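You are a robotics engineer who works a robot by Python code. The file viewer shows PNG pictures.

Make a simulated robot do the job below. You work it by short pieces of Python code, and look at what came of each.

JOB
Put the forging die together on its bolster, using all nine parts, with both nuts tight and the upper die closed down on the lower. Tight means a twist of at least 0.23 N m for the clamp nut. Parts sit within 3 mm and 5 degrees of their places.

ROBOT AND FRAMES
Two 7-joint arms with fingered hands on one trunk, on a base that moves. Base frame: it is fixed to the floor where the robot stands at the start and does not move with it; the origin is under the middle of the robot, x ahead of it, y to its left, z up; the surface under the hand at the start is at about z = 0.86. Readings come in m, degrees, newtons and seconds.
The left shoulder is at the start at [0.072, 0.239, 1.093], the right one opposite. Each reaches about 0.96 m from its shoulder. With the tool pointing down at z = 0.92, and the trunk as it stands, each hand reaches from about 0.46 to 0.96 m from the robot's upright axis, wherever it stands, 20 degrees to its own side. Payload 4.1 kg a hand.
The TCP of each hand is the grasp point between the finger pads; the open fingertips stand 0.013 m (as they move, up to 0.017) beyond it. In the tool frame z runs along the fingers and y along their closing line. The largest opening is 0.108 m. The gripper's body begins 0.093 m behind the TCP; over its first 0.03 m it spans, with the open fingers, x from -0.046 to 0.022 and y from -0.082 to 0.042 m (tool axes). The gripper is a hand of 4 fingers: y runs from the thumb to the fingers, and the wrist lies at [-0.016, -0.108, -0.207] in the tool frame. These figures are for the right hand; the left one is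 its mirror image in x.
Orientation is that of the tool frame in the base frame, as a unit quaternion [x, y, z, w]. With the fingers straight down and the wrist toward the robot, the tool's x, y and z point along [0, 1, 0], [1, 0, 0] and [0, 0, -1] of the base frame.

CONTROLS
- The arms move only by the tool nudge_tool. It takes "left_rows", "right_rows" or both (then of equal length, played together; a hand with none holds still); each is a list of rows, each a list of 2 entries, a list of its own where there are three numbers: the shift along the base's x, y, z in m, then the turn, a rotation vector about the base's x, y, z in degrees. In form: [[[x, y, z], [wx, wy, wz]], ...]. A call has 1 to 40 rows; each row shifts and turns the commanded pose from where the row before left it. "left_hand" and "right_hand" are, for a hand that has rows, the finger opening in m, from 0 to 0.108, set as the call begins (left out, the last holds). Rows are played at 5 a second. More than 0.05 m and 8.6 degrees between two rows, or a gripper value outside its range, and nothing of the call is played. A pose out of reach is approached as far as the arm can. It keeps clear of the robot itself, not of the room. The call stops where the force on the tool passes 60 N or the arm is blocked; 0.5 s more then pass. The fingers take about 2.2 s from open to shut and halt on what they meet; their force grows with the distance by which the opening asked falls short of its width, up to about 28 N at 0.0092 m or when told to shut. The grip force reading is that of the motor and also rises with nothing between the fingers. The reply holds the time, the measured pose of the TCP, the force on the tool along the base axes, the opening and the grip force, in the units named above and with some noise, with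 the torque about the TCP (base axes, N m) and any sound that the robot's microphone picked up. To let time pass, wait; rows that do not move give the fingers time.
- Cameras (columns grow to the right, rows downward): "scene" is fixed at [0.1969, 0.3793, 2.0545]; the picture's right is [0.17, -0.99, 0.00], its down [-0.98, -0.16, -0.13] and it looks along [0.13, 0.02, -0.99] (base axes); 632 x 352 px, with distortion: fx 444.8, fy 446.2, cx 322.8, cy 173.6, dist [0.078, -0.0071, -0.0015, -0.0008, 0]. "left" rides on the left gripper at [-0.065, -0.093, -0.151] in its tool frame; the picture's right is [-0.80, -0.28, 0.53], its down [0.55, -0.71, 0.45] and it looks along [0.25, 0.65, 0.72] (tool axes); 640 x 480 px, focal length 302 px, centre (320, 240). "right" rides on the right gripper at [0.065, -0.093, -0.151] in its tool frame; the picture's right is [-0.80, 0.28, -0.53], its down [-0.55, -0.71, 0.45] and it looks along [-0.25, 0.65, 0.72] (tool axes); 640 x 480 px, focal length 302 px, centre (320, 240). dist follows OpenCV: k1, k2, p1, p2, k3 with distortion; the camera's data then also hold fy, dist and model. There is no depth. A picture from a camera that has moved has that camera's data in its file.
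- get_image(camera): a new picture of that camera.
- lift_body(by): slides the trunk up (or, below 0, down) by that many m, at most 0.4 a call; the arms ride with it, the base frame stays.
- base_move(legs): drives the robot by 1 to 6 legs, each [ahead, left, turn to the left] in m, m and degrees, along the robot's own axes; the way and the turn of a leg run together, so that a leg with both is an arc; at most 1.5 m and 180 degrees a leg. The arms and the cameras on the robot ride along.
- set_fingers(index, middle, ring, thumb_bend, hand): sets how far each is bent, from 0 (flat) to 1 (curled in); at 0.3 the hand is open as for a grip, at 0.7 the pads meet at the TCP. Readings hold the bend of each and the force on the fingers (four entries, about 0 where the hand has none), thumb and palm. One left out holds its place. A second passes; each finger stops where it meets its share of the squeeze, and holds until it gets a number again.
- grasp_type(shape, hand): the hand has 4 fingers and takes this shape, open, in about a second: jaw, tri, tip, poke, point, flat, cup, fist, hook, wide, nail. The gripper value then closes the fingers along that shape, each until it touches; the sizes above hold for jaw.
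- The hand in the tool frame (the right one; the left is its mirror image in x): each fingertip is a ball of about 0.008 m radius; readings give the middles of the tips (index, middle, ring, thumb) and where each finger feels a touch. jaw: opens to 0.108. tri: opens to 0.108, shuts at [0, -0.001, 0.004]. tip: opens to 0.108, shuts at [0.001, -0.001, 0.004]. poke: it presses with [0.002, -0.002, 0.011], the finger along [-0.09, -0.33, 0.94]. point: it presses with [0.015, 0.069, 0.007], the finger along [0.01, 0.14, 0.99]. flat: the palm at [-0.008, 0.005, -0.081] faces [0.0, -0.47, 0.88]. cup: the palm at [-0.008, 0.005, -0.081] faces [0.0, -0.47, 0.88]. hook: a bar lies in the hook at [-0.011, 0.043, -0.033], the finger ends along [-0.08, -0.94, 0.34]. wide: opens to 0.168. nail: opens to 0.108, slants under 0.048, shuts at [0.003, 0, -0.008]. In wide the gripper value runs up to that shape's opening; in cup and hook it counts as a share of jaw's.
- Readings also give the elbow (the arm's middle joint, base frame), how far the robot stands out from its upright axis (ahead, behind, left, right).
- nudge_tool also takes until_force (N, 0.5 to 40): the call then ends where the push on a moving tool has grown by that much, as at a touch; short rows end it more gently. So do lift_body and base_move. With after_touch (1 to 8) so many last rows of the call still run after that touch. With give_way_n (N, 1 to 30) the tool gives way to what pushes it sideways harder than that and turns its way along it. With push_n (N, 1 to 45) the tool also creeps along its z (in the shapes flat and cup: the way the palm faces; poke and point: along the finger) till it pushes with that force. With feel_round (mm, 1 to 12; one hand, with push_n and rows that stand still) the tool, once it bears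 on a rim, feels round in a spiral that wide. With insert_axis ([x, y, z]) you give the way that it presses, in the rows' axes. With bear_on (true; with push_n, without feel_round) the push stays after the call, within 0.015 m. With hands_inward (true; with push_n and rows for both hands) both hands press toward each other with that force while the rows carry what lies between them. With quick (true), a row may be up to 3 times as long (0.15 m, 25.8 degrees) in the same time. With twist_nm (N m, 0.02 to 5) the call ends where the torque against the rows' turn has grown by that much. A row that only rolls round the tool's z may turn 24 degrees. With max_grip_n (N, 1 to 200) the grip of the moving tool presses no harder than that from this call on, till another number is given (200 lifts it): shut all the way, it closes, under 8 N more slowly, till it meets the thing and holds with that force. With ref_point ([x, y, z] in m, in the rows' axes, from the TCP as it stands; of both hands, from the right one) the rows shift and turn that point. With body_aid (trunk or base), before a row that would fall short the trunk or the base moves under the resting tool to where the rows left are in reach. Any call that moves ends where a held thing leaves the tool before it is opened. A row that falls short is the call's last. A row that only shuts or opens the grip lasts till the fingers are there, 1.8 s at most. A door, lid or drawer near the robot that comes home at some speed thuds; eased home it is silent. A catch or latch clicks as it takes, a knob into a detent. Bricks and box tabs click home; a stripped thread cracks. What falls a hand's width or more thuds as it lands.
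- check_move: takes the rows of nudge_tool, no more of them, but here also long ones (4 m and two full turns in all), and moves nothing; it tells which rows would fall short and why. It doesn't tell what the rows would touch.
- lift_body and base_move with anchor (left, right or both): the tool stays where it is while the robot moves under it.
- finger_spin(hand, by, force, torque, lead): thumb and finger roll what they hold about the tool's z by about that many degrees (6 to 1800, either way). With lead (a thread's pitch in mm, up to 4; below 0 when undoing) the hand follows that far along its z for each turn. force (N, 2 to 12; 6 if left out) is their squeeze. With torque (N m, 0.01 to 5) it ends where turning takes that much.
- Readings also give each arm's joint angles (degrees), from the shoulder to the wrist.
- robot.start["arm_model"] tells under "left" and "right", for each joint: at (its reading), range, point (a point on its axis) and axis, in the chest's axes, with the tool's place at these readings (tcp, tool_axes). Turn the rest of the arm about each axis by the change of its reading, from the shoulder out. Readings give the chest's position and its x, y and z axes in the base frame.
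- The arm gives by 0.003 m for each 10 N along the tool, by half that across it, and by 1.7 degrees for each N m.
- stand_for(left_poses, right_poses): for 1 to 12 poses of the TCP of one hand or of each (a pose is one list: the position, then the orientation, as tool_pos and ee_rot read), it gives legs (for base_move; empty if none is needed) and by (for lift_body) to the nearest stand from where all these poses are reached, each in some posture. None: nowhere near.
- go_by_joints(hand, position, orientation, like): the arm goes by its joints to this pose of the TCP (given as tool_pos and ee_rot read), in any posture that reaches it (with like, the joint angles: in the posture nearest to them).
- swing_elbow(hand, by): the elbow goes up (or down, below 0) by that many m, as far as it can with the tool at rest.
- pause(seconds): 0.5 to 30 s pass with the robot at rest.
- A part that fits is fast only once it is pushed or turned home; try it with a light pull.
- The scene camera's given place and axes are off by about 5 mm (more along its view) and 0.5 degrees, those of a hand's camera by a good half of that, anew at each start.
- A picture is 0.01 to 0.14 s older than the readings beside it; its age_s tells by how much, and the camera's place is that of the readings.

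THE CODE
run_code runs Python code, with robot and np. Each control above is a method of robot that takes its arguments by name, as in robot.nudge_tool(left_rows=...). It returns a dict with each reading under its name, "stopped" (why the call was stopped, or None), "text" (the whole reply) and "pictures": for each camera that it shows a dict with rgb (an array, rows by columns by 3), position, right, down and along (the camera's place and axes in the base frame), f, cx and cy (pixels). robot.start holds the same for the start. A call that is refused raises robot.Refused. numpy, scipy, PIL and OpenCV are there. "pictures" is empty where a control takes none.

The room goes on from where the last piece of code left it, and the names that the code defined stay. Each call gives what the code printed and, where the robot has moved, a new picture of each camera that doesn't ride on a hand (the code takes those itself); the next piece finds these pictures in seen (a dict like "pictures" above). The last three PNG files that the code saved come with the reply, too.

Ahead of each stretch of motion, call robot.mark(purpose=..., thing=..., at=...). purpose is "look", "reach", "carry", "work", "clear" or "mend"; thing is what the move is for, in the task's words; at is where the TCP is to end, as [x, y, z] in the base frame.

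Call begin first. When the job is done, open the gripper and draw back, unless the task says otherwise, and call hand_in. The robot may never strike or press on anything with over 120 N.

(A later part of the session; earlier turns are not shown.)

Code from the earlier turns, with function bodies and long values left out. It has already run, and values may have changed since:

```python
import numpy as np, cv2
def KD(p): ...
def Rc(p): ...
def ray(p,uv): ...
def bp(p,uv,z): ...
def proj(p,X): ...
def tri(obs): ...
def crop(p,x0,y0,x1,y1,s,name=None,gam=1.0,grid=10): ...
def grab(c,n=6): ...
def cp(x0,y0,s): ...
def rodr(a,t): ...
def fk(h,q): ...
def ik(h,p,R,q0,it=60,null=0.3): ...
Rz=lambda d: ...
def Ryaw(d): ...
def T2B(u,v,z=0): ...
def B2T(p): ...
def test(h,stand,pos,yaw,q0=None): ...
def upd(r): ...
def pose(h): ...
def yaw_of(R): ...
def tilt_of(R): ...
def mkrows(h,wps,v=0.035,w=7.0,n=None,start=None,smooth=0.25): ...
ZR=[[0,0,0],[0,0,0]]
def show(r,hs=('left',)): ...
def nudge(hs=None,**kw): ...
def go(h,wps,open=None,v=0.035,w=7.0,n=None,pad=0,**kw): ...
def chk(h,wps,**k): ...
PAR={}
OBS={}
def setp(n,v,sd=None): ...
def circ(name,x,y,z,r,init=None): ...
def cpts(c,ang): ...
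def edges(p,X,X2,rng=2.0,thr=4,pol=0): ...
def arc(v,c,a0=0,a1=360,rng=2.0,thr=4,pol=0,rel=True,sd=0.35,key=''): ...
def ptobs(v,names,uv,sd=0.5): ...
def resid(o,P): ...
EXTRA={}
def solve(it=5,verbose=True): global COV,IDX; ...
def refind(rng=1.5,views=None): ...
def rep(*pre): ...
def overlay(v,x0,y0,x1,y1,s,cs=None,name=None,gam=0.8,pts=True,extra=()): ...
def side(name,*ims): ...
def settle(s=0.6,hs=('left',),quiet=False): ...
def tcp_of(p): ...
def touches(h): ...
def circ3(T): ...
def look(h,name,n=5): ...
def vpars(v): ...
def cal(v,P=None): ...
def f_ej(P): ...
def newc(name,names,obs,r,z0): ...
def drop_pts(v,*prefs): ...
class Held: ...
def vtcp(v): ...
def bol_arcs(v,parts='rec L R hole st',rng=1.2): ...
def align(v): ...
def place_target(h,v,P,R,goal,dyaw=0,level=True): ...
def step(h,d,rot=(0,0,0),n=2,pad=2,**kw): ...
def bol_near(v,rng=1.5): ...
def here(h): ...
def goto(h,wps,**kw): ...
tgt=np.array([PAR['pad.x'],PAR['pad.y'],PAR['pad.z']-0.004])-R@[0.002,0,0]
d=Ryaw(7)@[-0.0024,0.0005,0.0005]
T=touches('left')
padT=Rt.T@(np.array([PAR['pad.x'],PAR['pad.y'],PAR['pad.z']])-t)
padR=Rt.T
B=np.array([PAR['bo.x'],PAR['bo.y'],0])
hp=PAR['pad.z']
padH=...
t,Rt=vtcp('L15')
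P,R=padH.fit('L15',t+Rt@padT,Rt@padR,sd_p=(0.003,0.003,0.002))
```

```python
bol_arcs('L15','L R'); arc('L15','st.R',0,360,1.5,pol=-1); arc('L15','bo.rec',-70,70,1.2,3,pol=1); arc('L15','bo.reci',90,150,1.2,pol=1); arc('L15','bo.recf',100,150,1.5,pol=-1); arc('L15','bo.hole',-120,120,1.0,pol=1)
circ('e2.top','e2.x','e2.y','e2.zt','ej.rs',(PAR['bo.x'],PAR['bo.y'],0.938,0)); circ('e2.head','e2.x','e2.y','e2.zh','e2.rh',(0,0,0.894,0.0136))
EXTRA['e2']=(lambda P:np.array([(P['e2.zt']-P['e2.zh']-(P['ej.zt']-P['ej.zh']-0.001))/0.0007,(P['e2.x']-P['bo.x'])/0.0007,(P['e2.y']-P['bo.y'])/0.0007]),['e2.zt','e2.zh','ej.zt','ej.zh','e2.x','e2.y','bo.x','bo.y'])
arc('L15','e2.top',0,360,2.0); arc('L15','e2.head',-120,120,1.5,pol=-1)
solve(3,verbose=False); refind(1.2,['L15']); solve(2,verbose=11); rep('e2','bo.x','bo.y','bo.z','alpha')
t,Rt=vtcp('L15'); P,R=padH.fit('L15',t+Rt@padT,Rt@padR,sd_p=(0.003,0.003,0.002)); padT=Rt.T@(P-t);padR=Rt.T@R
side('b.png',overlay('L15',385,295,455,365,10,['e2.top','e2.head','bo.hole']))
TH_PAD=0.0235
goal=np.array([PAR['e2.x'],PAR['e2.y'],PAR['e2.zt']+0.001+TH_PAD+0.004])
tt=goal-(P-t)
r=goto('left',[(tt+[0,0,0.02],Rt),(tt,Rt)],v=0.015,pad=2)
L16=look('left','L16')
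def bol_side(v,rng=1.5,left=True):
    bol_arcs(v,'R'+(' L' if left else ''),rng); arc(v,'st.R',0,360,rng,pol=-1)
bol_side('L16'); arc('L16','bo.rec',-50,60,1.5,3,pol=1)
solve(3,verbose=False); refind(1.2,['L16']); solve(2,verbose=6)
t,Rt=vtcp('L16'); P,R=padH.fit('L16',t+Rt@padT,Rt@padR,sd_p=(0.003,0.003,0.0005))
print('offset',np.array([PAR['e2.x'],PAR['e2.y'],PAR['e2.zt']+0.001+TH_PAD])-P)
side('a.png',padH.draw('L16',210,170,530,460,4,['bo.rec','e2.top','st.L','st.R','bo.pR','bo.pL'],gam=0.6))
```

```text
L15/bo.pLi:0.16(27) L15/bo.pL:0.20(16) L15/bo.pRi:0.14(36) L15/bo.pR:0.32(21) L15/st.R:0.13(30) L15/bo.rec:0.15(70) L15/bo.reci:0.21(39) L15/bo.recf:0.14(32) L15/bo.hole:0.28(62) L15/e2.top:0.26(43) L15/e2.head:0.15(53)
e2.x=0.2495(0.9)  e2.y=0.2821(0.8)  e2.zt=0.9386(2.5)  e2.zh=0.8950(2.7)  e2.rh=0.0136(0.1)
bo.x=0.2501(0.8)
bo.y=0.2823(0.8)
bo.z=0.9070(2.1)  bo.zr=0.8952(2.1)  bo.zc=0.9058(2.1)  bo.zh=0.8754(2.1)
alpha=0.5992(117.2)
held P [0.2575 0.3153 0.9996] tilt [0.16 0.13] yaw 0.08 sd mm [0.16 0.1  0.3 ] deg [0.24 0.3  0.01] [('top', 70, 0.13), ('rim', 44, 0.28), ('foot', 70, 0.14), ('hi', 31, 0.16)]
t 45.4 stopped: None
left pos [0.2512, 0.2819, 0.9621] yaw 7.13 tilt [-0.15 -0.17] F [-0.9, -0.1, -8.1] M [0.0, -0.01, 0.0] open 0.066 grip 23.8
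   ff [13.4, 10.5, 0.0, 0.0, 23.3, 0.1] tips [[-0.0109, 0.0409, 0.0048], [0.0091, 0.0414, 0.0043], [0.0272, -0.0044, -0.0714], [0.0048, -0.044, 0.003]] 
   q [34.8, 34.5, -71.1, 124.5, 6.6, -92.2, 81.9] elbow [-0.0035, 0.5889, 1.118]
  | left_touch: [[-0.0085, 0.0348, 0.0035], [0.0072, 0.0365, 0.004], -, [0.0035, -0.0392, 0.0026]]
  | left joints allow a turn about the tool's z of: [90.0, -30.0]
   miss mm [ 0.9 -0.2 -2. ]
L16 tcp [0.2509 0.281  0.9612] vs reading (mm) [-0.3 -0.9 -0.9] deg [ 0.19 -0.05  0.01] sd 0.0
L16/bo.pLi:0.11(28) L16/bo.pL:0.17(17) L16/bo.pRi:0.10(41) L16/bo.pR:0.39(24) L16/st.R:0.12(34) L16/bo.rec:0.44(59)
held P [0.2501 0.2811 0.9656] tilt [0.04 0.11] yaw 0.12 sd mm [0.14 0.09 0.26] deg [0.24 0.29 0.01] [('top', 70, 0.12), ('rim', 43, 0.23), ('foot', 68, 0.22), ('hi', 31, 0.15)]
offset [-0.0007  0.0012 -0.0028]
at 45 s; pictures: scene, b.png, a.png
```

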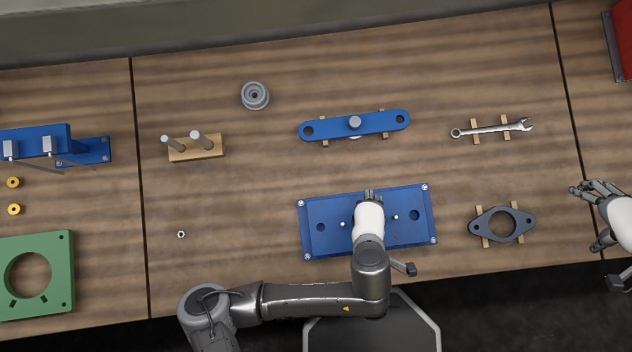

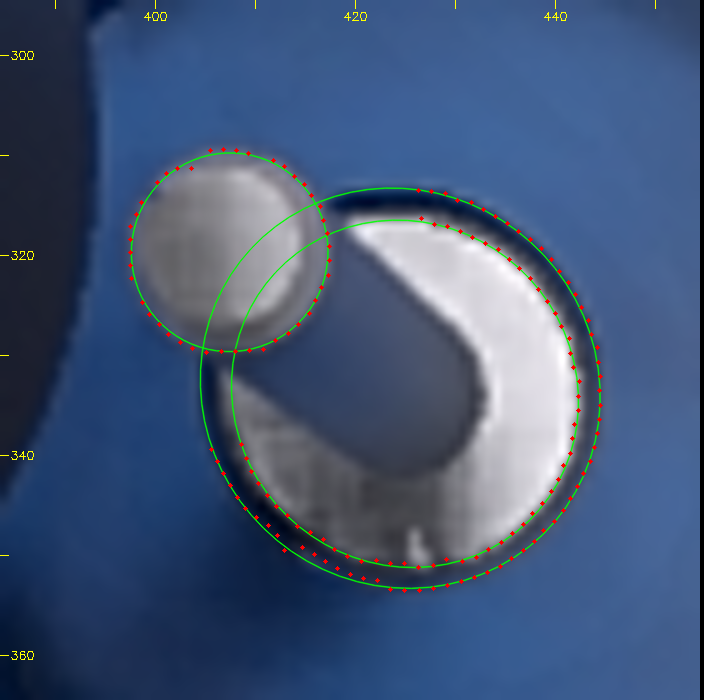

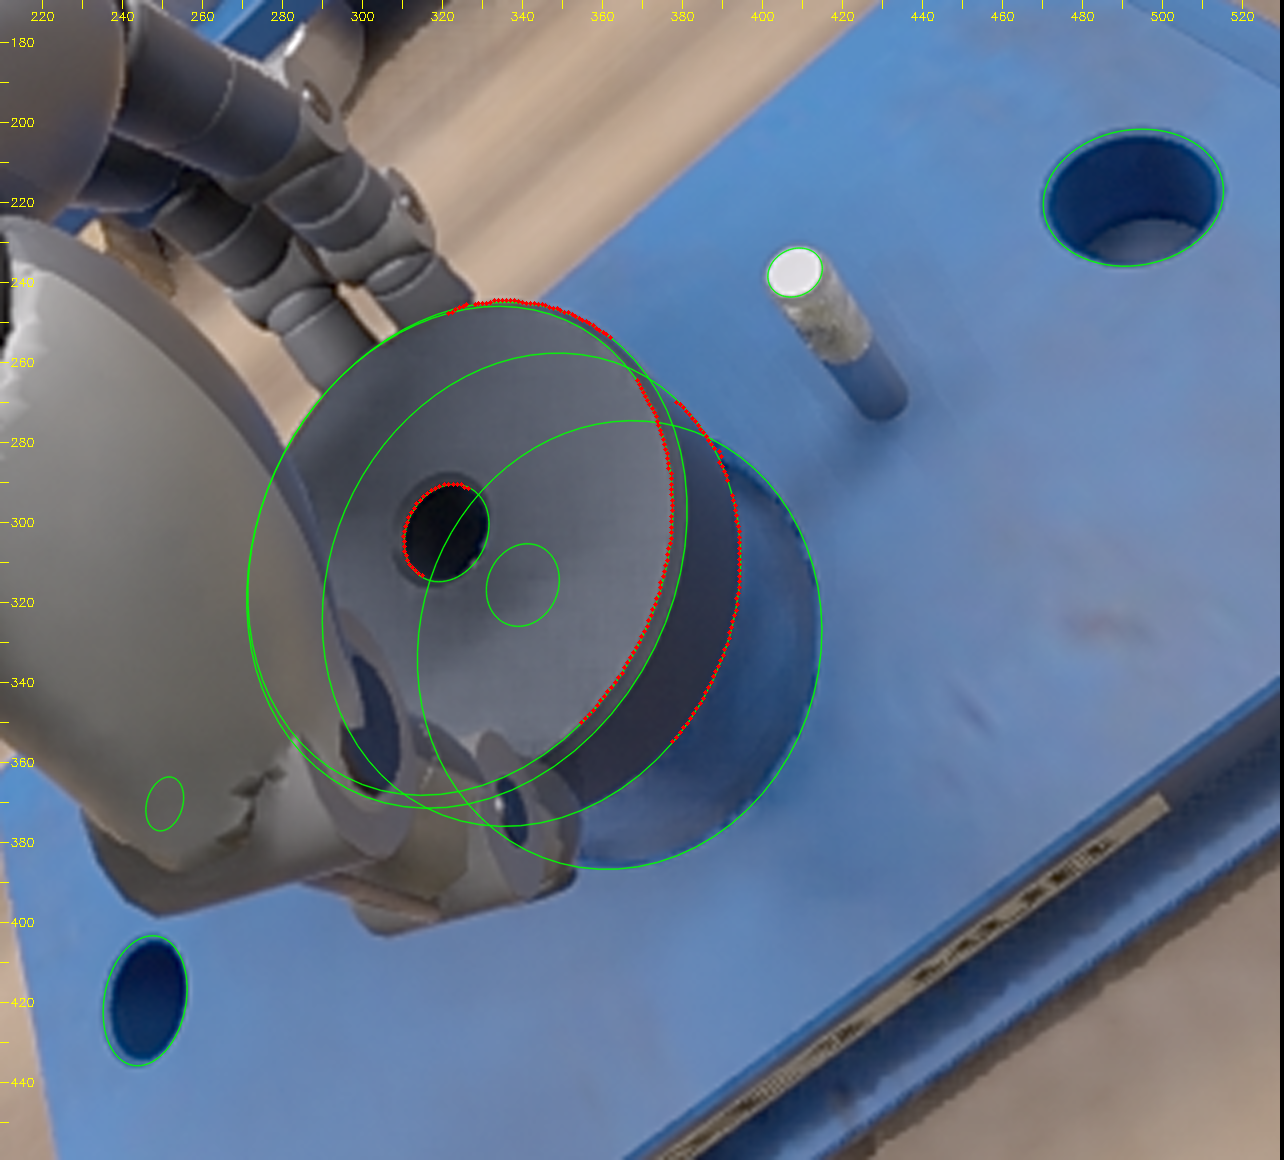

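```python
rows=[[[-0.0007,0.0012,-0.001],[0,0,0]]]+[[[0,0,-0.004],[0,0,0]]]*9+[[[0,0,-0.002],[0,0,0]]]*4
r=nudge(left_rows=rows,until_force=4)
L17=look('left','L17'); bol_side('L17',2); solve(3,verbose=False); refind(1.2,['L17']); solve(2,verbose=5)
t,Rt=vtcp('L17'); P,R=padH.fit('L17',t+Rt@padT,Rt@padR,sd_p=(0.003,0.003,0.002))
print('offset to seat',np.array([PAR['bo.x'],PAR['bo.y'],PAR['bo.zr']+TH_PAD])-P)
side('a.png',padH.draw('L17',210,140,530,460,4,['bo.rec','e2.top','st.L','st.R','bo.pR','bo.pL'],gam=0.6))
```

```text
t 48.7 stopped: None
left pos [0.2502, 0.2822, 0.9186] yaw 7.13 tilt [-0.08 -0.09] F [1.9, -1.8, -7.5] M [-0.04, -0.06, -0.02] open 0.0659 grip 24.4
   ff [14.1, 11.1, 0.1, 0.0, 22.8, 0.0] tips [[-0.0109, 0.0409, 0.0048], [0.0091, 0.0414, 0.0043], [0.0272, -0.0044, -0.0714], [0.0048, -0.044, 0.003]] 
   q [31.9, 34.1, -73.2, 119.1, 2.6, -86.2, 82.6] elbow [-0.0184, 0.5842, 1.1039]
  | left_touch: [[-0.0088, 0.0359, 0.0032], [0.0074, 0.0366, 0.0032], -, [0.0036, -0.0391, 0.0026]]
  | left joints allow a turn about the tool's z of: [90.0, -40.0]
L17 tcp [0.2488 0.2812 0.9177] vs reading (mm) [-1.4 -1.  -0.9] deg [-0.04  0.01 -0.03] sd 0.0
L17/bo.pLi:0.12(31) L17/bo.pL:0.14(19) L17/bo.pRi:0.10(49) L17/bo.pR:0.20(28) L17/st.R:0.15(42)
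held P [0.2462 0.2813 0.9267] tilt [ 1.61 -1.56] yaw 0.11 sd mm [0.19 0.13 0.36] deg [0.26 0.33 0.01] [('top', 70, 0.13), ('rim', 43, 0.4), ('foot', 18, 0.58), ('hi', 18, 0.54)]
offset to seat [ 0.0039  0.0011 -0.0084]
at 49 s; pictures: scene, a.png
```

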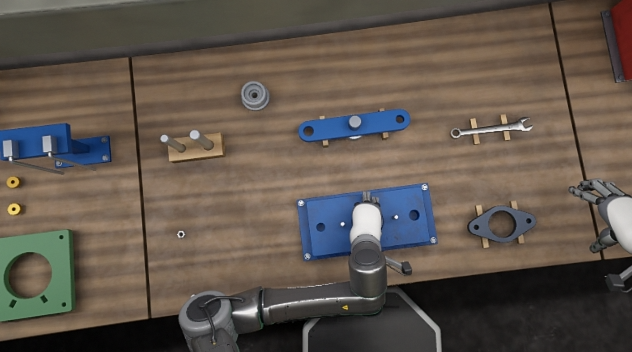

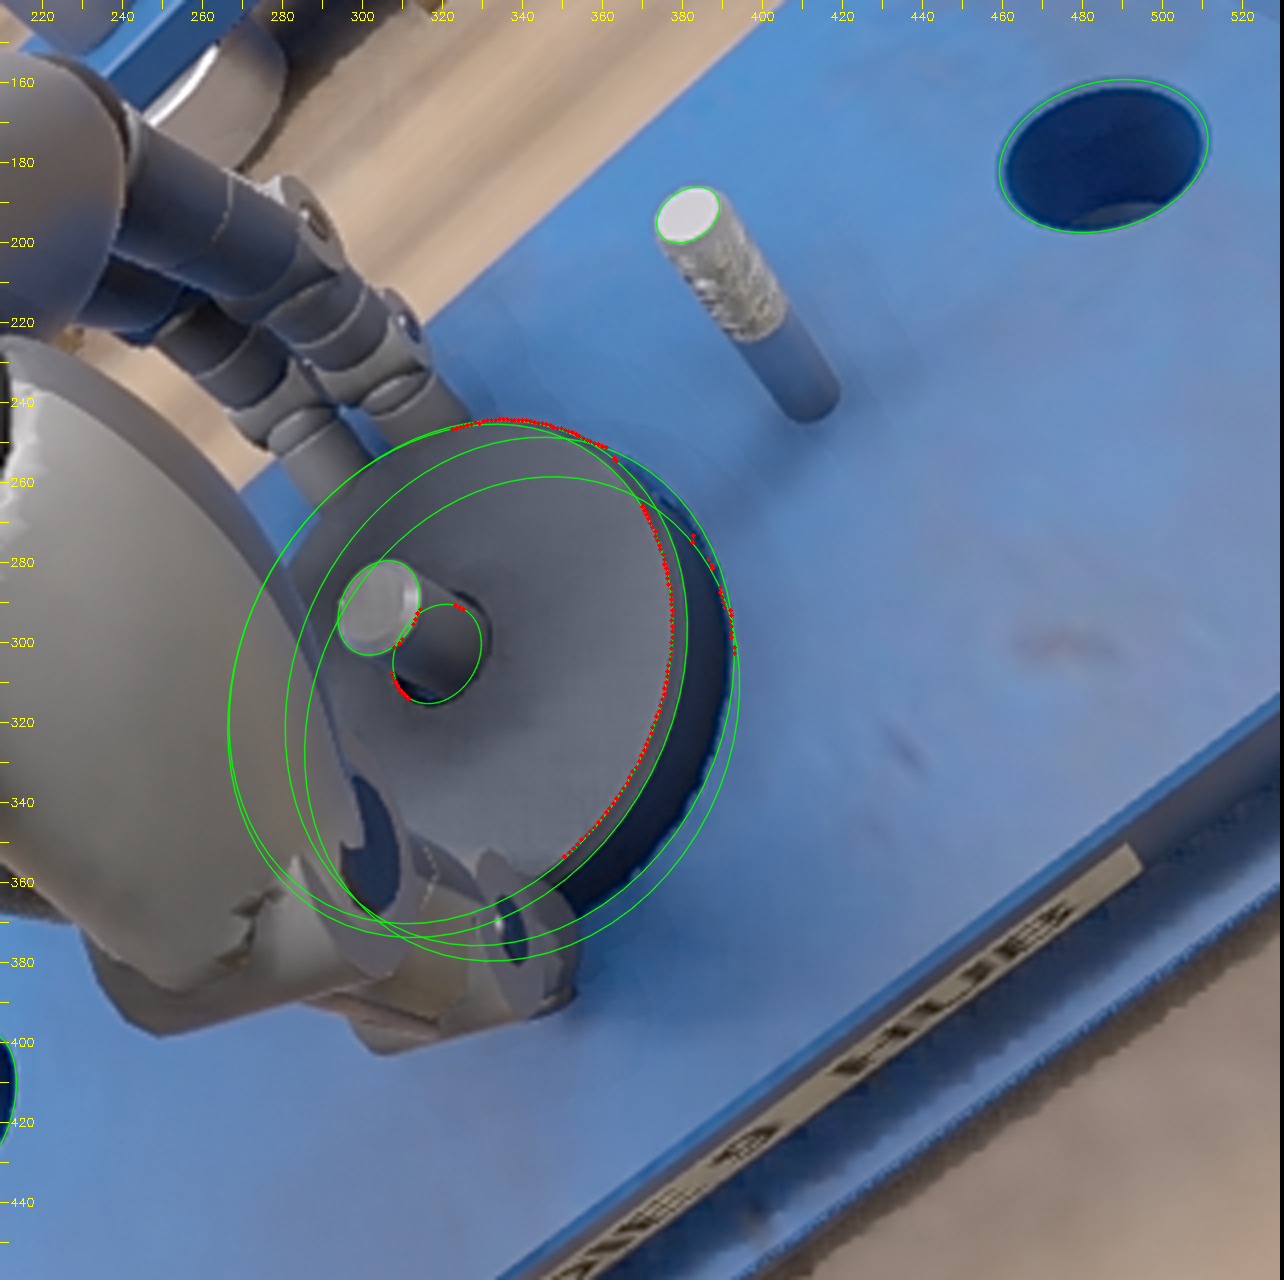

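```python
r=nudge(left_rows=[[[0,0,-0.001],[0,0,0]]]*6,until_force=4)
print(here('left')[0])
```

```text
t 50.2 stopped: stopped in row 5 (left hand): the force on the tool changed by as much as was asked; the commanded pose now lies on the row's line, as far along as the tool got
left pos [0.2497, 0.2815, 0.9171] yaw 7.13 tilt [-0.15 -0.17] F [0.1, -0.7, -6.5] M [-0.01, -0.01, -0.02] open 0.0659 grip 23.3
   ff [13.7, 12.2, 0.1, 0.0, 23.6, 0.1] tips [[-0.0109, 0.0409, 0.0048], [0.0091, 0.0414, 0.0043], [0.0272, -0.0044, -0.0714], [0.0048, -0.044, 0.003]] 
   q [31.9, 33.9, -73.2, 118.8, 2.5, -86.1, 82.4] elbow [-0.0193, 0.5825, 1.1017]
  | left_touch: [[-0.0083, 0.035, 0.0039], [0.0074, 0.0371, 0.0053], -, [0.0033, -0.0379, 0.0029]]
  | left joints allow a turn about the tool's z of: [90.0, -40.0]
  | stopped in row 5 (left hand): the force on the tool changed by as much as was asked; the commanded pose now lies on the row's line, as far along as the tool got
[0.2494 0.2814 0.9169]
at 50 s; pictures: scene
```

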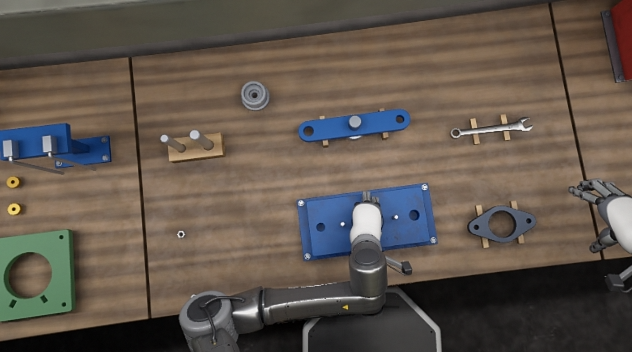

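```python
p0,R0_=here('left')
robot.mark(purpose='clear',thing='pad',at=(p0+[0,0,0.06]).round(3).tolist())
r=nudge(left_rows=[[[0,0,0.0007],[0,0,0]]]*2+[ZR]+mkrows('left',[(p0+[0,0,0.065],R0_)],v=0.025,start=(p0,R0_))+[ZR],left_hand=0.094)
L18=look('left','L18'); bol_side('L18',2); solve(3,verbose=False); refind(1.2,['L18']); solve(2,verbose=5)
padS=Held([('top',(0,0,0),PAR['pad.r'],-60,60,-1),('rim',(0,0,-0.0015),PAR['pad.ro'],95,200,0)])
P,R=padS.fit('L18',np.array([PAR['bo.x'],PAR['bo.y'],PAR['bo.zr']+TH_PAD]),np.eye(3),sd_p=(0.0006,0.0006,0.004),sd_r=(1,1,0.01))
print('offset to seat',np.array([PAR['bo.x'],PAR['bo.y'],PAR['bo.zr']+TH_PAD])-P)
side('a.png',padS.draw('L18',290,220,460,420,6,['bo.rec','e2.top','st.L','st.R','bo.pR','bo.pL'],gam=0.6))
die=np.array([PAR['die.x'],PAR['die.y'],PAR['die.zt']-0.010]); rep('die')
chk('left',[(np.array([0.28,0.32,1.01]),Ryaw(9)),(die+[-0.03,-0.02,0.08],Ryaw(17)),(die,Ryaw(17))])
```

```text
t 53.1 stopped: None
left pos [0.2496, 0.2806, 0.9821] yaw 7.13 tilt [-0.08 -0.09] F [-0.4, -0.2, -0.5] M [0.0, 0.01, -0.01] open 0.0941 grip 0.1
   ff [0.0, 0.1, 0.0, 0.0, 0.0, 0.0] tips [[-0.0099, 0.0553, 0.0039], [0.0098, 0.0537, 0.0042], [0.0266, -0.008, -0.0604], [0.0066, -0.0535, 0.0034]] 
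   q [35.4, 34.5, -69.4, 127.0, 8.0, -95.0, 81.0] elbow [-0.001, 0.5885, 1.1194]
  | left joints allow a turn about the tool's z of: [280.0, -30.0]
L18 tcp [0.2484 0.281  0.9814] vs reading (mm) [-1.2  0.4 -0.7] deg [-0.06  0.02 -0.05] sd 0.0
L18/bo.pLi:0.17(25) L18/bo.pL:0.13(16) L18/bo.pRi:0.14(39) L18/bo.pR:0.28(22) L18/st.R:0.13(31)
held P [0.2493 0.2822 0.9202] tilt [-0.81 -0.17] yaw -0.00 sd mm [0.28 0.21 0.77] deg [0.42 0.53 0.01] [('top', 70, 0.13), ('rim', 70, 0.14)]
offset to seat [ 0.0009  0.0001 -0.0019]
die.x=0.5343(0.9)  die.y=0.6319(0.9)  die.zt=0.9047(2.3)  die.rt=0.0317(0.2)  die.ri=0.0260(0.2)  die.zf=0.8717(2.4)  die.rf=0.0377(0.3)  die.zh=0.8849(2.9)  die.rh=0.0080(50.0)
every row is in reach
left fingertips at the last pose, as now bent (base frame): [[0.59, 0.64, 0.892], [0.583, 0.659, 0.892], [0.519, 0.657, 0.956], [0.481, 0.623, 0.893]]
at 53 s; pictures: scene, a.png
```

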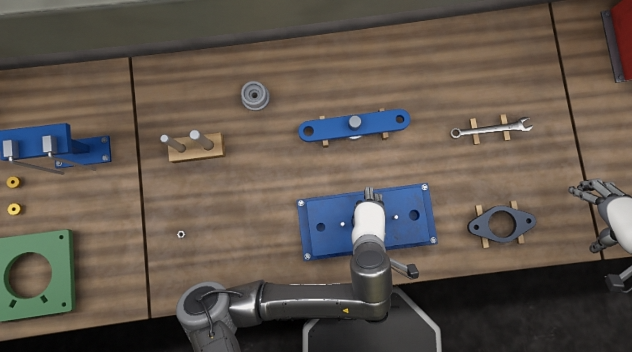

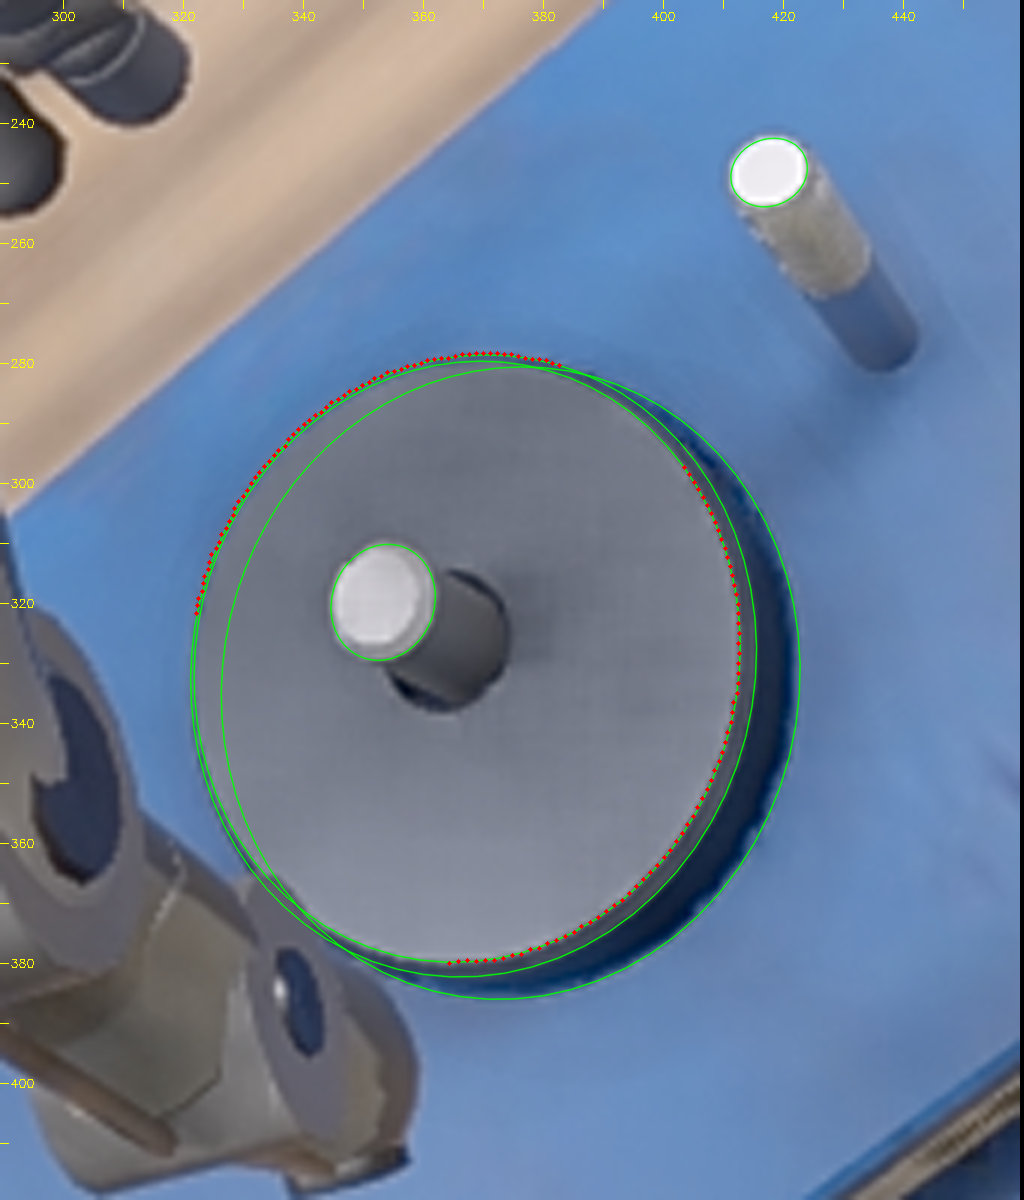

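```python
padtop=P.copy()
robot.mark(purpose='reach',thing='lower die',at=die.round(3).tolist())
r=goto('left',[(np.array([0.285,0.325,1.005]),Ryaw(9)),(die+[-0.04,-0.04,0.095],Ryaw(16)),(die+[0,0,0.055],Ryaw(17))],open=0.088,pad=2)
L19=look('left','L19')
side('a.png',overlay('L19',300,255,430,395,9,['die.top','die.fl','die.in','die.hole'],gam=0.8))
side('b.png',crop(L19,300,255,430,395,9,None,0.8))
```

```text
t 56.9 stopped: None
left pos [0.5361, 0.6329, 0.9514] yaw 16.93 tilt [ 0.02 -0.16] F [0.9, -0.7, -1.0] M [0.02, -0.01, -0.02] open 0.0901 grip 0.1
   ff [0.0, 0.1, 0.1, 0.0, 0.1, 0.0] tips [[-0.0093, 0.052, 0.0049], [0.01, 0.0518, 0.0044], [0.0266, -0.008, -0.0604], [0.0063, -0.052, 0.0027]] 
   q [53.9, 37.6, -56.4, 52.3, 44.9, -45.2, 40.4] elbow [0.0833, 0.5932, 1.2221]
  | left joints allow a turn about the tool's z of: [20.0, -50.0]
   miss mm [1.2 0.8 1.3]
L19 tcp [0.5346 0.6323 0.9504] vs reading (mm) [-1.5 -0.6 -1. ] deg [ 0.14 -0.02  0.03] sd 0.0
at 57 s; pictures: scene, a.png, b.png
```

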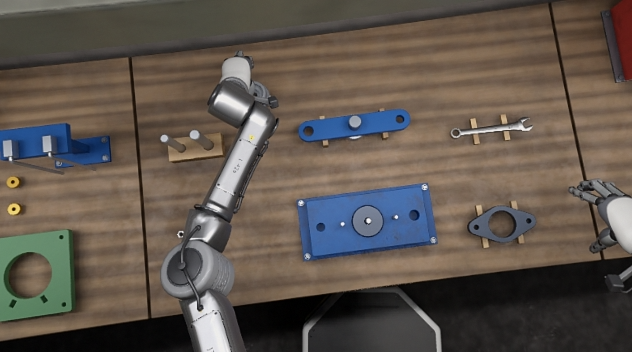

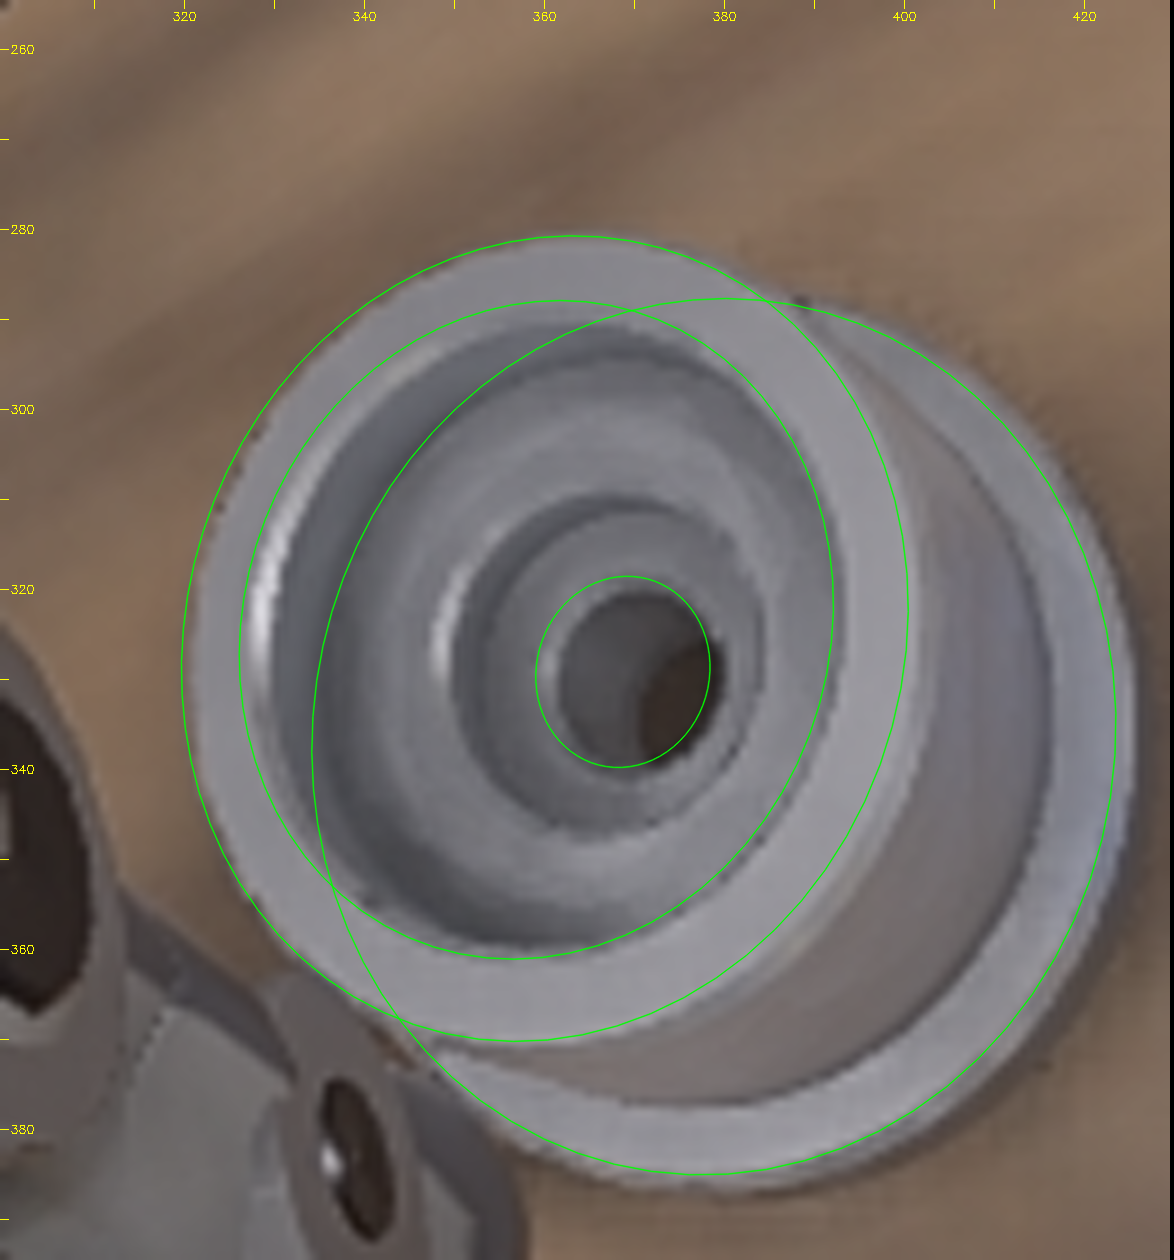

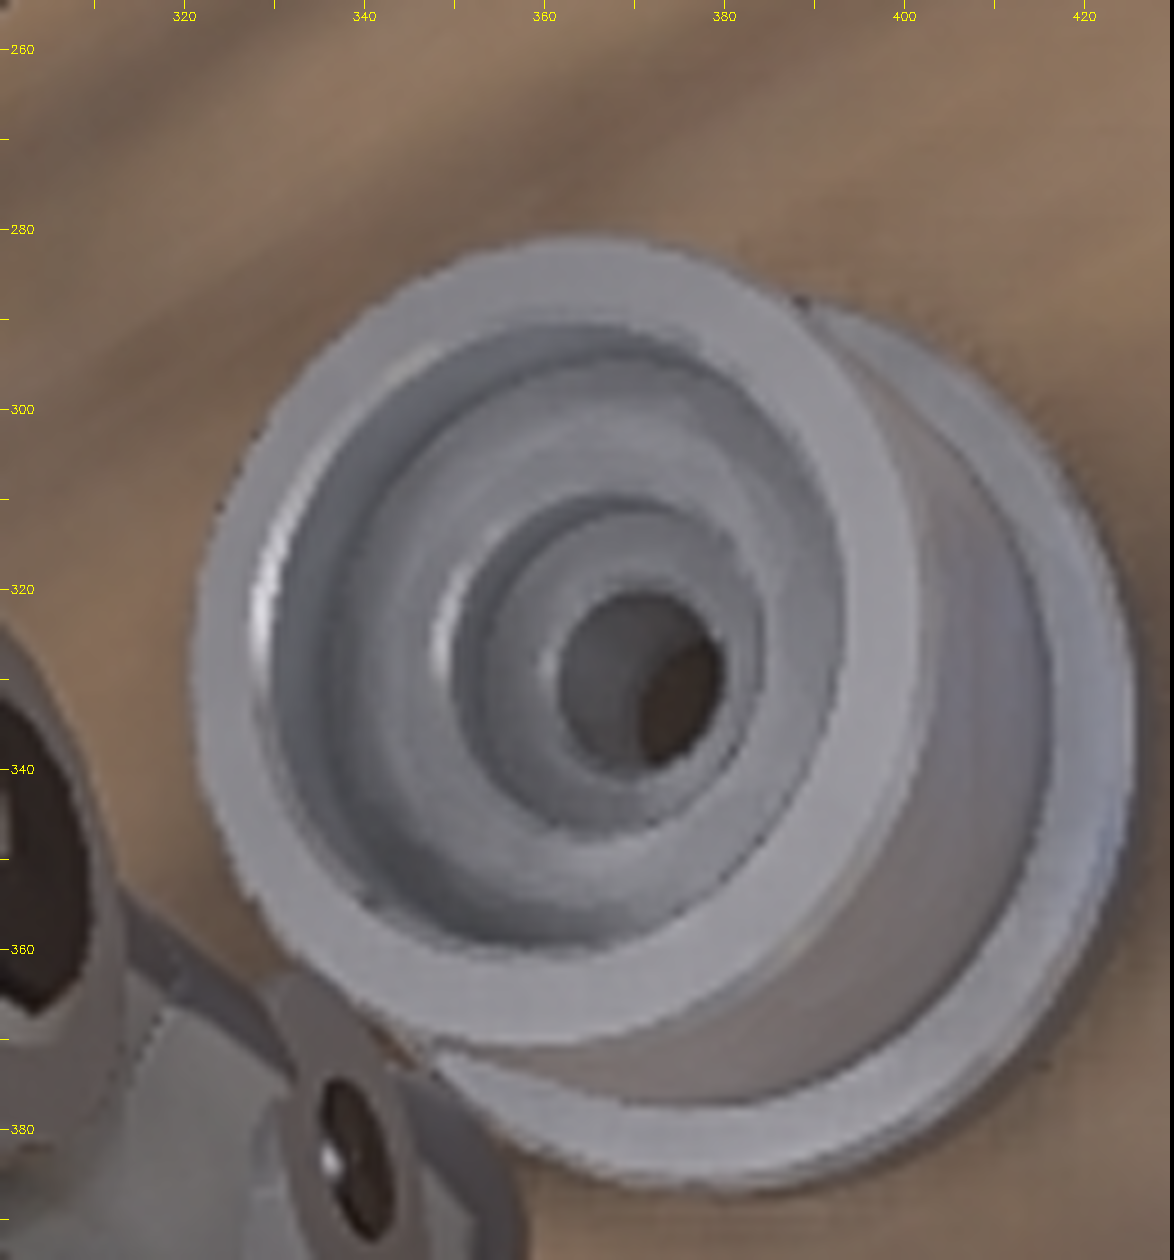

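```python
circ('die.rim','die.x','die.y','die.zc','die.ro',(0,0,PAR['die.zt']-0.0013,0.0328))
circ('die.neck','die.x','die.y','die.zf','die.ro')
circ('die.flo','die.x','die.y','die.zfo','die.rfo',(0,0,PAR['die.zf']-0.001,0.0388))
EXTRA['diec']=(lambda P:np.array([P['die.zt']-P['die.zc']-0.0014,P['die.ro']-P['die.rt']-0.0014,P['die.zf']-P['die.zfo']-0.001,P['die.rfo']-P['die.rf']-0.001])/0.0004,['die.zt','die.zc','die.ro','die.rt','die.zf','die.zfo','die.rfo','die.rf'])
for k in OBS:
    if k[0] in ('L1','S1','L0') and (str(k[1]).startswith('die') or str(k[1][0]).startswith('die')): OBS[k]['sd']*=2
PAR['die.rh']=0.0076
arc('L19','die.rim',100,250,2,pol=-1); arc('L19','die.neck',-60,60,2.5,pol=1); arc('L19','die.flo',-70,70,2,pol=-1); arc('L19','die.hole',0,360,2.5,pol=1); arc('L19','die.top',-60,60,1.5,pol=-1)
solve(3,verbose=False); refind(1.2,['L19']); solve(2,verbose=5); rep('die','tab','L19')
side('a.png',overlay('L19',300,255,430,395,7,['die.top','die.rim','die.neck','die.flo','die.hole'],gam=0.8))
R=Ryaw(17); tgt=np.array([PAR['die.x'],PAR['die.y'],PAR['die.zt']-0.009])-R@[0.002,0,0]
r=goto('left',[(tgt,R)],v=0.015)
L20=look('left','L20')
arc('L20','die.rim',100,190,2,pol=-1); arc('L20','die.neck',-10,60,2.5,pol=1); arc('L20','die.flo',-10,70,2,pol=-1); arc('L20','die.hole',0,360,2.5,pol=1); arc('L20','die.top',-20,60,1.5,pol=-1)
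solve(3,verbose=False); refind(1.2,['L20']); solve(2,verbose=5)
t,Rt=vtcp('L20'); print('die top in tool',Rt.T@(np.array([PAR['die.x'],PAR['die.y'],PAR['die.zt']])-t))
side('b.png',overlay('L20',240,210,420,420,5,['die.top','die.rim','die.neck','die.flo','die.hole'],gam=0.8))
```

```text
L19/die.rim:0.27(70) L19/die.neck:0.24(67) L19/die.flo:0.25(67) L19/die.hole:0.28(47) L19/die.top:0.13(70)
die.x=0.5345(0.8)  die.y=0.6317(0.9)  die.zt=0.9042(2.3)  die.rt=0.0318(0.2)  die.ri=0.0261(0.3)  die.zf=0.8725(2.3)  die.rf=0.0381(0.3)  die.zh=0.8822(2.3)  die.rh=0.0077(0.1)  die.zc=0.9026(2.3)  die.ro=0.0326(0.2)  die.zfo=0.8716(2.4)  die.rfo=0.0387(0.2)
tab.z=0.8664(2.2)
L19.t0=-0.0003(0.3)  L19.r0=0.0002(1.0)  L19.t1=-0.0001(0.4)  L19.r1=-0.0002(1.0)  L19.t2=-0.0000(0.4)  L19.r2=0.0000(1.0)
t 58.8 stopped: None
left pos [0.5348, 0.6296, 0.8974] yaw 16.93 tilt [ 0.18 -0.14] F [0.4, 0.2, -1.0] M [0.0, -0.01, 0.0] open 0.0901 grip 0.0
   ff [0.0, 0.1, 0.1, 0.1, 0.1, 0.0] tips [[-0.0093, 0.052, 0.0049], [0.01, 0.0518, 0.0044], [0.0266, -0.008, -0.0604], [0.0063, -0.052, 0.0027]] 
   q [53.2, 31.5, -57.4, 40.9, 45.3, -38.0, 37.2] elbow [0.0968, 0.5603, 1.2023]
  | left joints allow a turn about the tool's z of: [10.0, -40.0]
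   miss mm [-0.4 -0.2  1.5]
L20 tcp [0.5345 0.6296 0.8954] vs reading (mm) [-0.3 -0.  -2. ] deg [ 0.16 -0.06 -0.09] sd 0.0
L20/die.rim:0.20(62) L20/die.neck:0.17(48) L20/die.flo:0.12(65) L20/die.hole:0.17(53) L20/die.top:0.16(17)
die top in tool [ 0.0023  0.0004 -0.008 ]
at 59 s; pictures: scene, a.png, b.png
```

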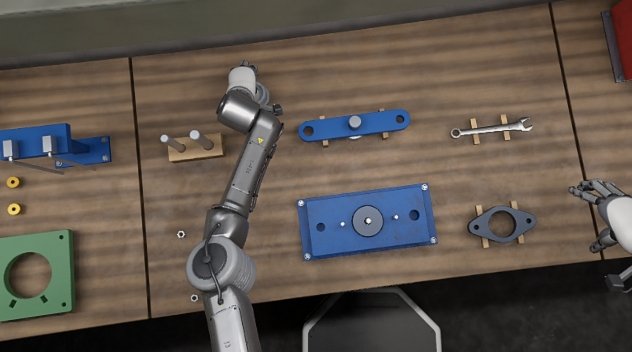

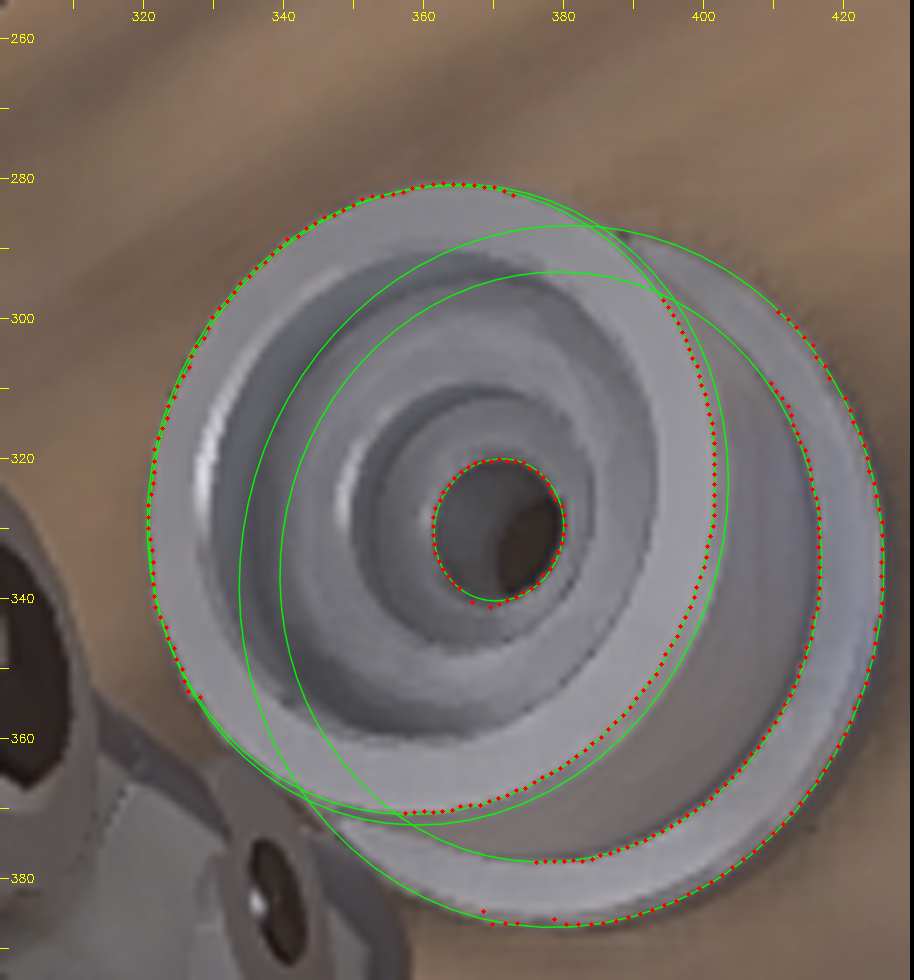

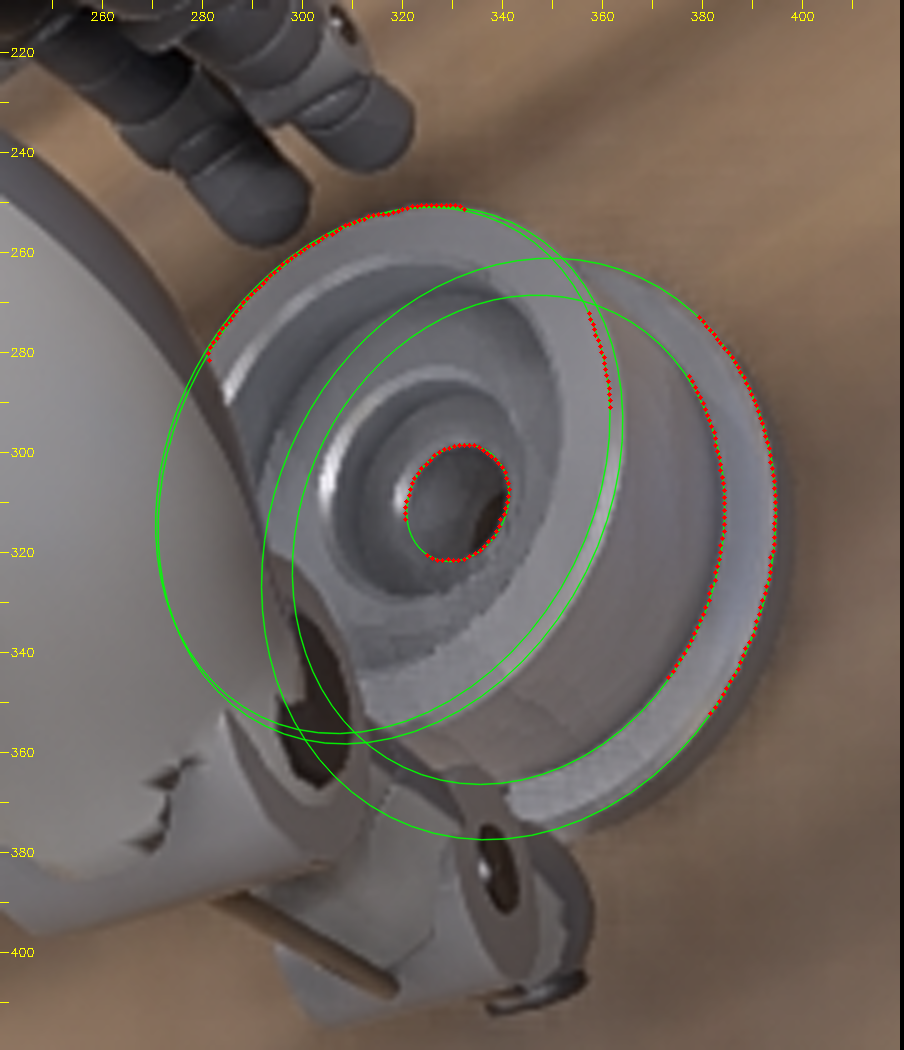

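```python
r=nudge(left_rows=[ZR],left_hand=0.0,max_grip_n=24)
T=touches('left'); print(T)
dieT=Rt.T@(np.array([PAR['die.x'],PAR['die.y'],PAR['die.zt']])-t); dieR=Rt.T
H_DIE=PAR['die.zt']-PAR['tab.z']+0.0015
assert r['left_grasp_force']>15 and 0.05<r['left_opening']<0.07
robot.mark(purpose='carry',thing='lower die',at=[0.250,0.281,0.951])
goal=np.array([PAR['e2.x'],PAR['e2.y'],PAR['e2.zt']+0.001+H_DIE+0.007]); tt=goal-Ryaw(12)@dieT
r=goto('left',[(t+[-0.004,-0.003,0.06],Ryaw(17)),(np.array([0.44,0.52,1.02]),Ryaw(15)),(tt+[0.004,0.004,0.045],Ryaw(12)),(tt,Ryaw(12))],v=0.03,pad=2)
L21=look('left','L21'); bol_side('L21',2); solve(3,verbose=False); refind(1.2,['L21']); solve(2,verbose=5)
zt=PAR['die.zt']
dieH=Held([('rim',(0,0,PAR['die.zc']-zt),PAR['die.ro'],90,125,0),('neck',(0,0,PAR['die.zf']-zt),PAR['die.ro'],-10,65,0),('flo',(0,0,PAR['die.zfo']-zt),PAR['die.rfo'],-10,75,0),('hole',(0,0,PAR['die.zh']-zt),PAR['die.rh'],0,360,1),('top',(0,0,0),PAR['die.rt'],-25,60,0)])
t,Rt=vtcp('L21'); P,R=dieH.fit('L21',t+Rt@dieT,Rt@dieR,sd_p=(0.003,0.003,0.0015)); print(Rt.T@(P-t),dieT)
print('offset',np.array([PAR['e2.x'],PAR['e2.y'],PAR['e2.zt']+0.001])-(P-R[:,2]*H_DIE))
side('a.png',dieH.draw('L21',210,170,540,460,4,['e2.top','st.L','st.R','bo.pR','bo.pL'],gam=0.8))
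```

```text
t 60.5 stopped: None
left pos [0.5346, 0.6301, 0.8973] yaw 16.93 tilt [ 0.02 -0.16] F [0.7, 0.2, 0.0] M [-0.04, 0.0, -0.01] open 0.0644 grip 0.0
   ff [0.0, 0.6, 0.0, 0.0, 0.1, 0.1] tips [[-0.0091, 0.0399, 0.0047], [0.0103, 0.0379, 0.0057], [0.0266, -0.008, -0.0604], [0.0036, -0.0413, 0.0029]] 
   q [53.3, 31.5, -57.4, 40.8, 45.4, -37.9, 37.1] elbow [0.0968, 0.5603, 1.2023]
  | left_touch: [-, [0.0076, 0.0304, 0.0053], -, -]
  | left joints allow a turn about the tool's z of: [10.0, -40.0]
[array([0.0076, 0.0304, 0.0053])]
Traceback (most recent call last):
  File "code42", line 6, in <module>
    assert r['left_grasp_force']>15 and 0.05<r['left_opening']<0.07
           ^^^^^^^^^^^^^^^^^^^^^^^^^^^^^^^^^^^^^^^^^^^^^^^^^^^^^^^^
AssertionError
at 61 s; pictures: scene
```

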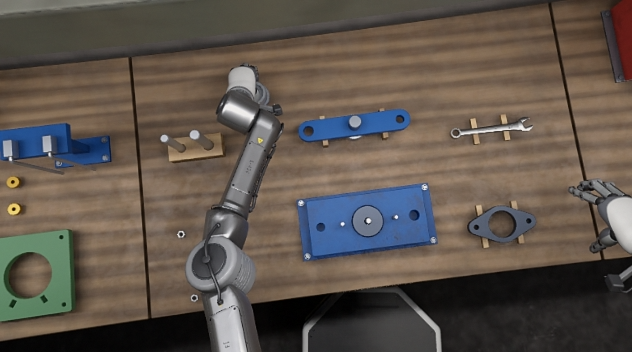

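```python
r=nudge(left_rows=[ZR]*3)
assert r['left_grasp_force']>15 and 0.05<r['left_opening']<0.07
robot.mark(purpose='carry',thing='lower die',at=[0.250,0.281,0.951])
goal=np.array([PAR['e2.x'],PAR['e2.y'],PAR['e2.zt']+0.001+H_DIE+0.007]); tt=goal-Ryaw(12)@dieT
r=goto('left',[(t+[-0.004,-0.003,0.06],Ryaw(17)),(np.array([0.44,0.52,1.02]),Ryaw(15)),(tt+[0.004,0.004,0.045],Ryaw(12)),(tt,Ryaw(12))],v=0.03,pad=2)
L21=look('left','L21'); bol_side('L21',2); solve(3,verbose=False); refind(1.2,['L21']); solve(2,verbose=5)
zt=PAR['die.zt']
dieH=Held([('rim',(0,0,PAR['die.zc']-zt),PAR['die.ro'],90,125,0),('neck',(0,0,PAR['die.zf']-zt),PAR['die.ro'],-10,65,0),('flo',(0,0,PAR['die.zfo']-zt),PAR['die.rfo'],-10,75,0),('hole',(0,0,PAR['die.zh']-zt),PAR['die.rh'],0,360,1),('top',(0,0,0),PAR['die.rt'],-25,60,0)])
t,Rt=vtcp('L21'); P,R=dieH.fit('L21',t+Rt@dieT,Rt@dieR,sd_p=(0.003,0.003,0.0015)); print(Rt.T@(P-t),dieT)
print('offset',np.array([PAR['e2.x'],PAR['e2.y'],PAR['e2.zt']+0.001])-(P-R[:,2]*H_DIE))
side('a.png',dieH.draw('L21',210,170,540,460,4,['e2.top','st.L','st.R','bo.pR','bo.pL'],gam=0.8))
```

```text
t 61.6 stopped: None
left pos [0.5348, 0.6307, 0.8943] yaw 16.99 tilt [ 0.02 -0.16] F [0.8, 2.0, 0.0] M [0.0, 0.01, 0.04] open 0.054 grip 24.1
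   ff [11.3, 11.7, 0.0, 0.0, 21.9, 0.0] tips [[-0.0104, 0.0346, 0.0041], [0.0097, 0.0361, 0.004], [0.0271, -0.0065, -0.0657], [0.0046, -0.0399, 0.0036]] 
   q [53.1, 31.5, -57.4, 41.1, 45.1, -38.0, 37.4] elbow [0.0982, 0.5621, 1.205]
  | left_touch: [[-0.0084, 0.0298, 0.0055], [0.009, 0.0321, 0.0034], -, [0.0036, -0.033, 0.0031]]
  | left joints allow a turn about the tool's z of: [10.0, -40.0]
t 67.9 stopped: None
left pos [0.2503, 0.2779, 0.979] yaw 12.25 tilt [-0.3 -0.2] F [0.7, -0.3, -8.8] M [-0.01, 0.0, 0.03] open 0.0519 grip 24.0
   ff [12.2, 11.7, 0.1, 0.0, 22.7, 0.0] tips [[-0.0098, 0.0342, 0.0048], [0.0103, 0.0353, 0.0047], [0.0281, -0.005, -0.0714], [0.0046, -0.0399, 0.0036]] 
   q [36.6, 33.0, -71.0, 125.7, 7.8, -98.4, 86.6] elbow [0.0122, 0.5839, 1.1208]
  | left_touch: [[-0.0092, 0.0305, 0.0049], [0.0089, 0.0302, 0.006], -, [0.0044, -0.0333, 0.0028]]
  | left joints allow a turn about the tool's z of: [290.0, -20.0]
   miss mm [ 0.4 -1.8  0.6]
L21 tcp [0.2499 0.2782 0.9776] vs reading (mm) [-0.4  0.3 -1.4] deg [ 0.12  0.05 -0.13] sd 0.0
L21/bo.pLi:0.16(20) L21/bo.pL:0.18(16) L21/bo.pRi:0.13(40) L21/bo.pR:0.31(23) L21/st.R:0.13(32)
held P [0.2505 0.2793 0.9848] tilt [-0.05  0.27] yaw -4.61 sd mm [0.17 0.12 0.32] deg [0.16 0.24 0.01] [('rim', 27, 0.35), ('neck', 50, 0.17), ('flo', 68, 0.16), ('hole', 58, 0.28), ('top', 64, 0.13)]
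[ 0.0013  0.0002 -0.0064] [ 0.0023  0.0004 -0.008 ]
offset [-0.001   0.0029 -0.0058]
at 68 s; pictures: scene, a.png
```

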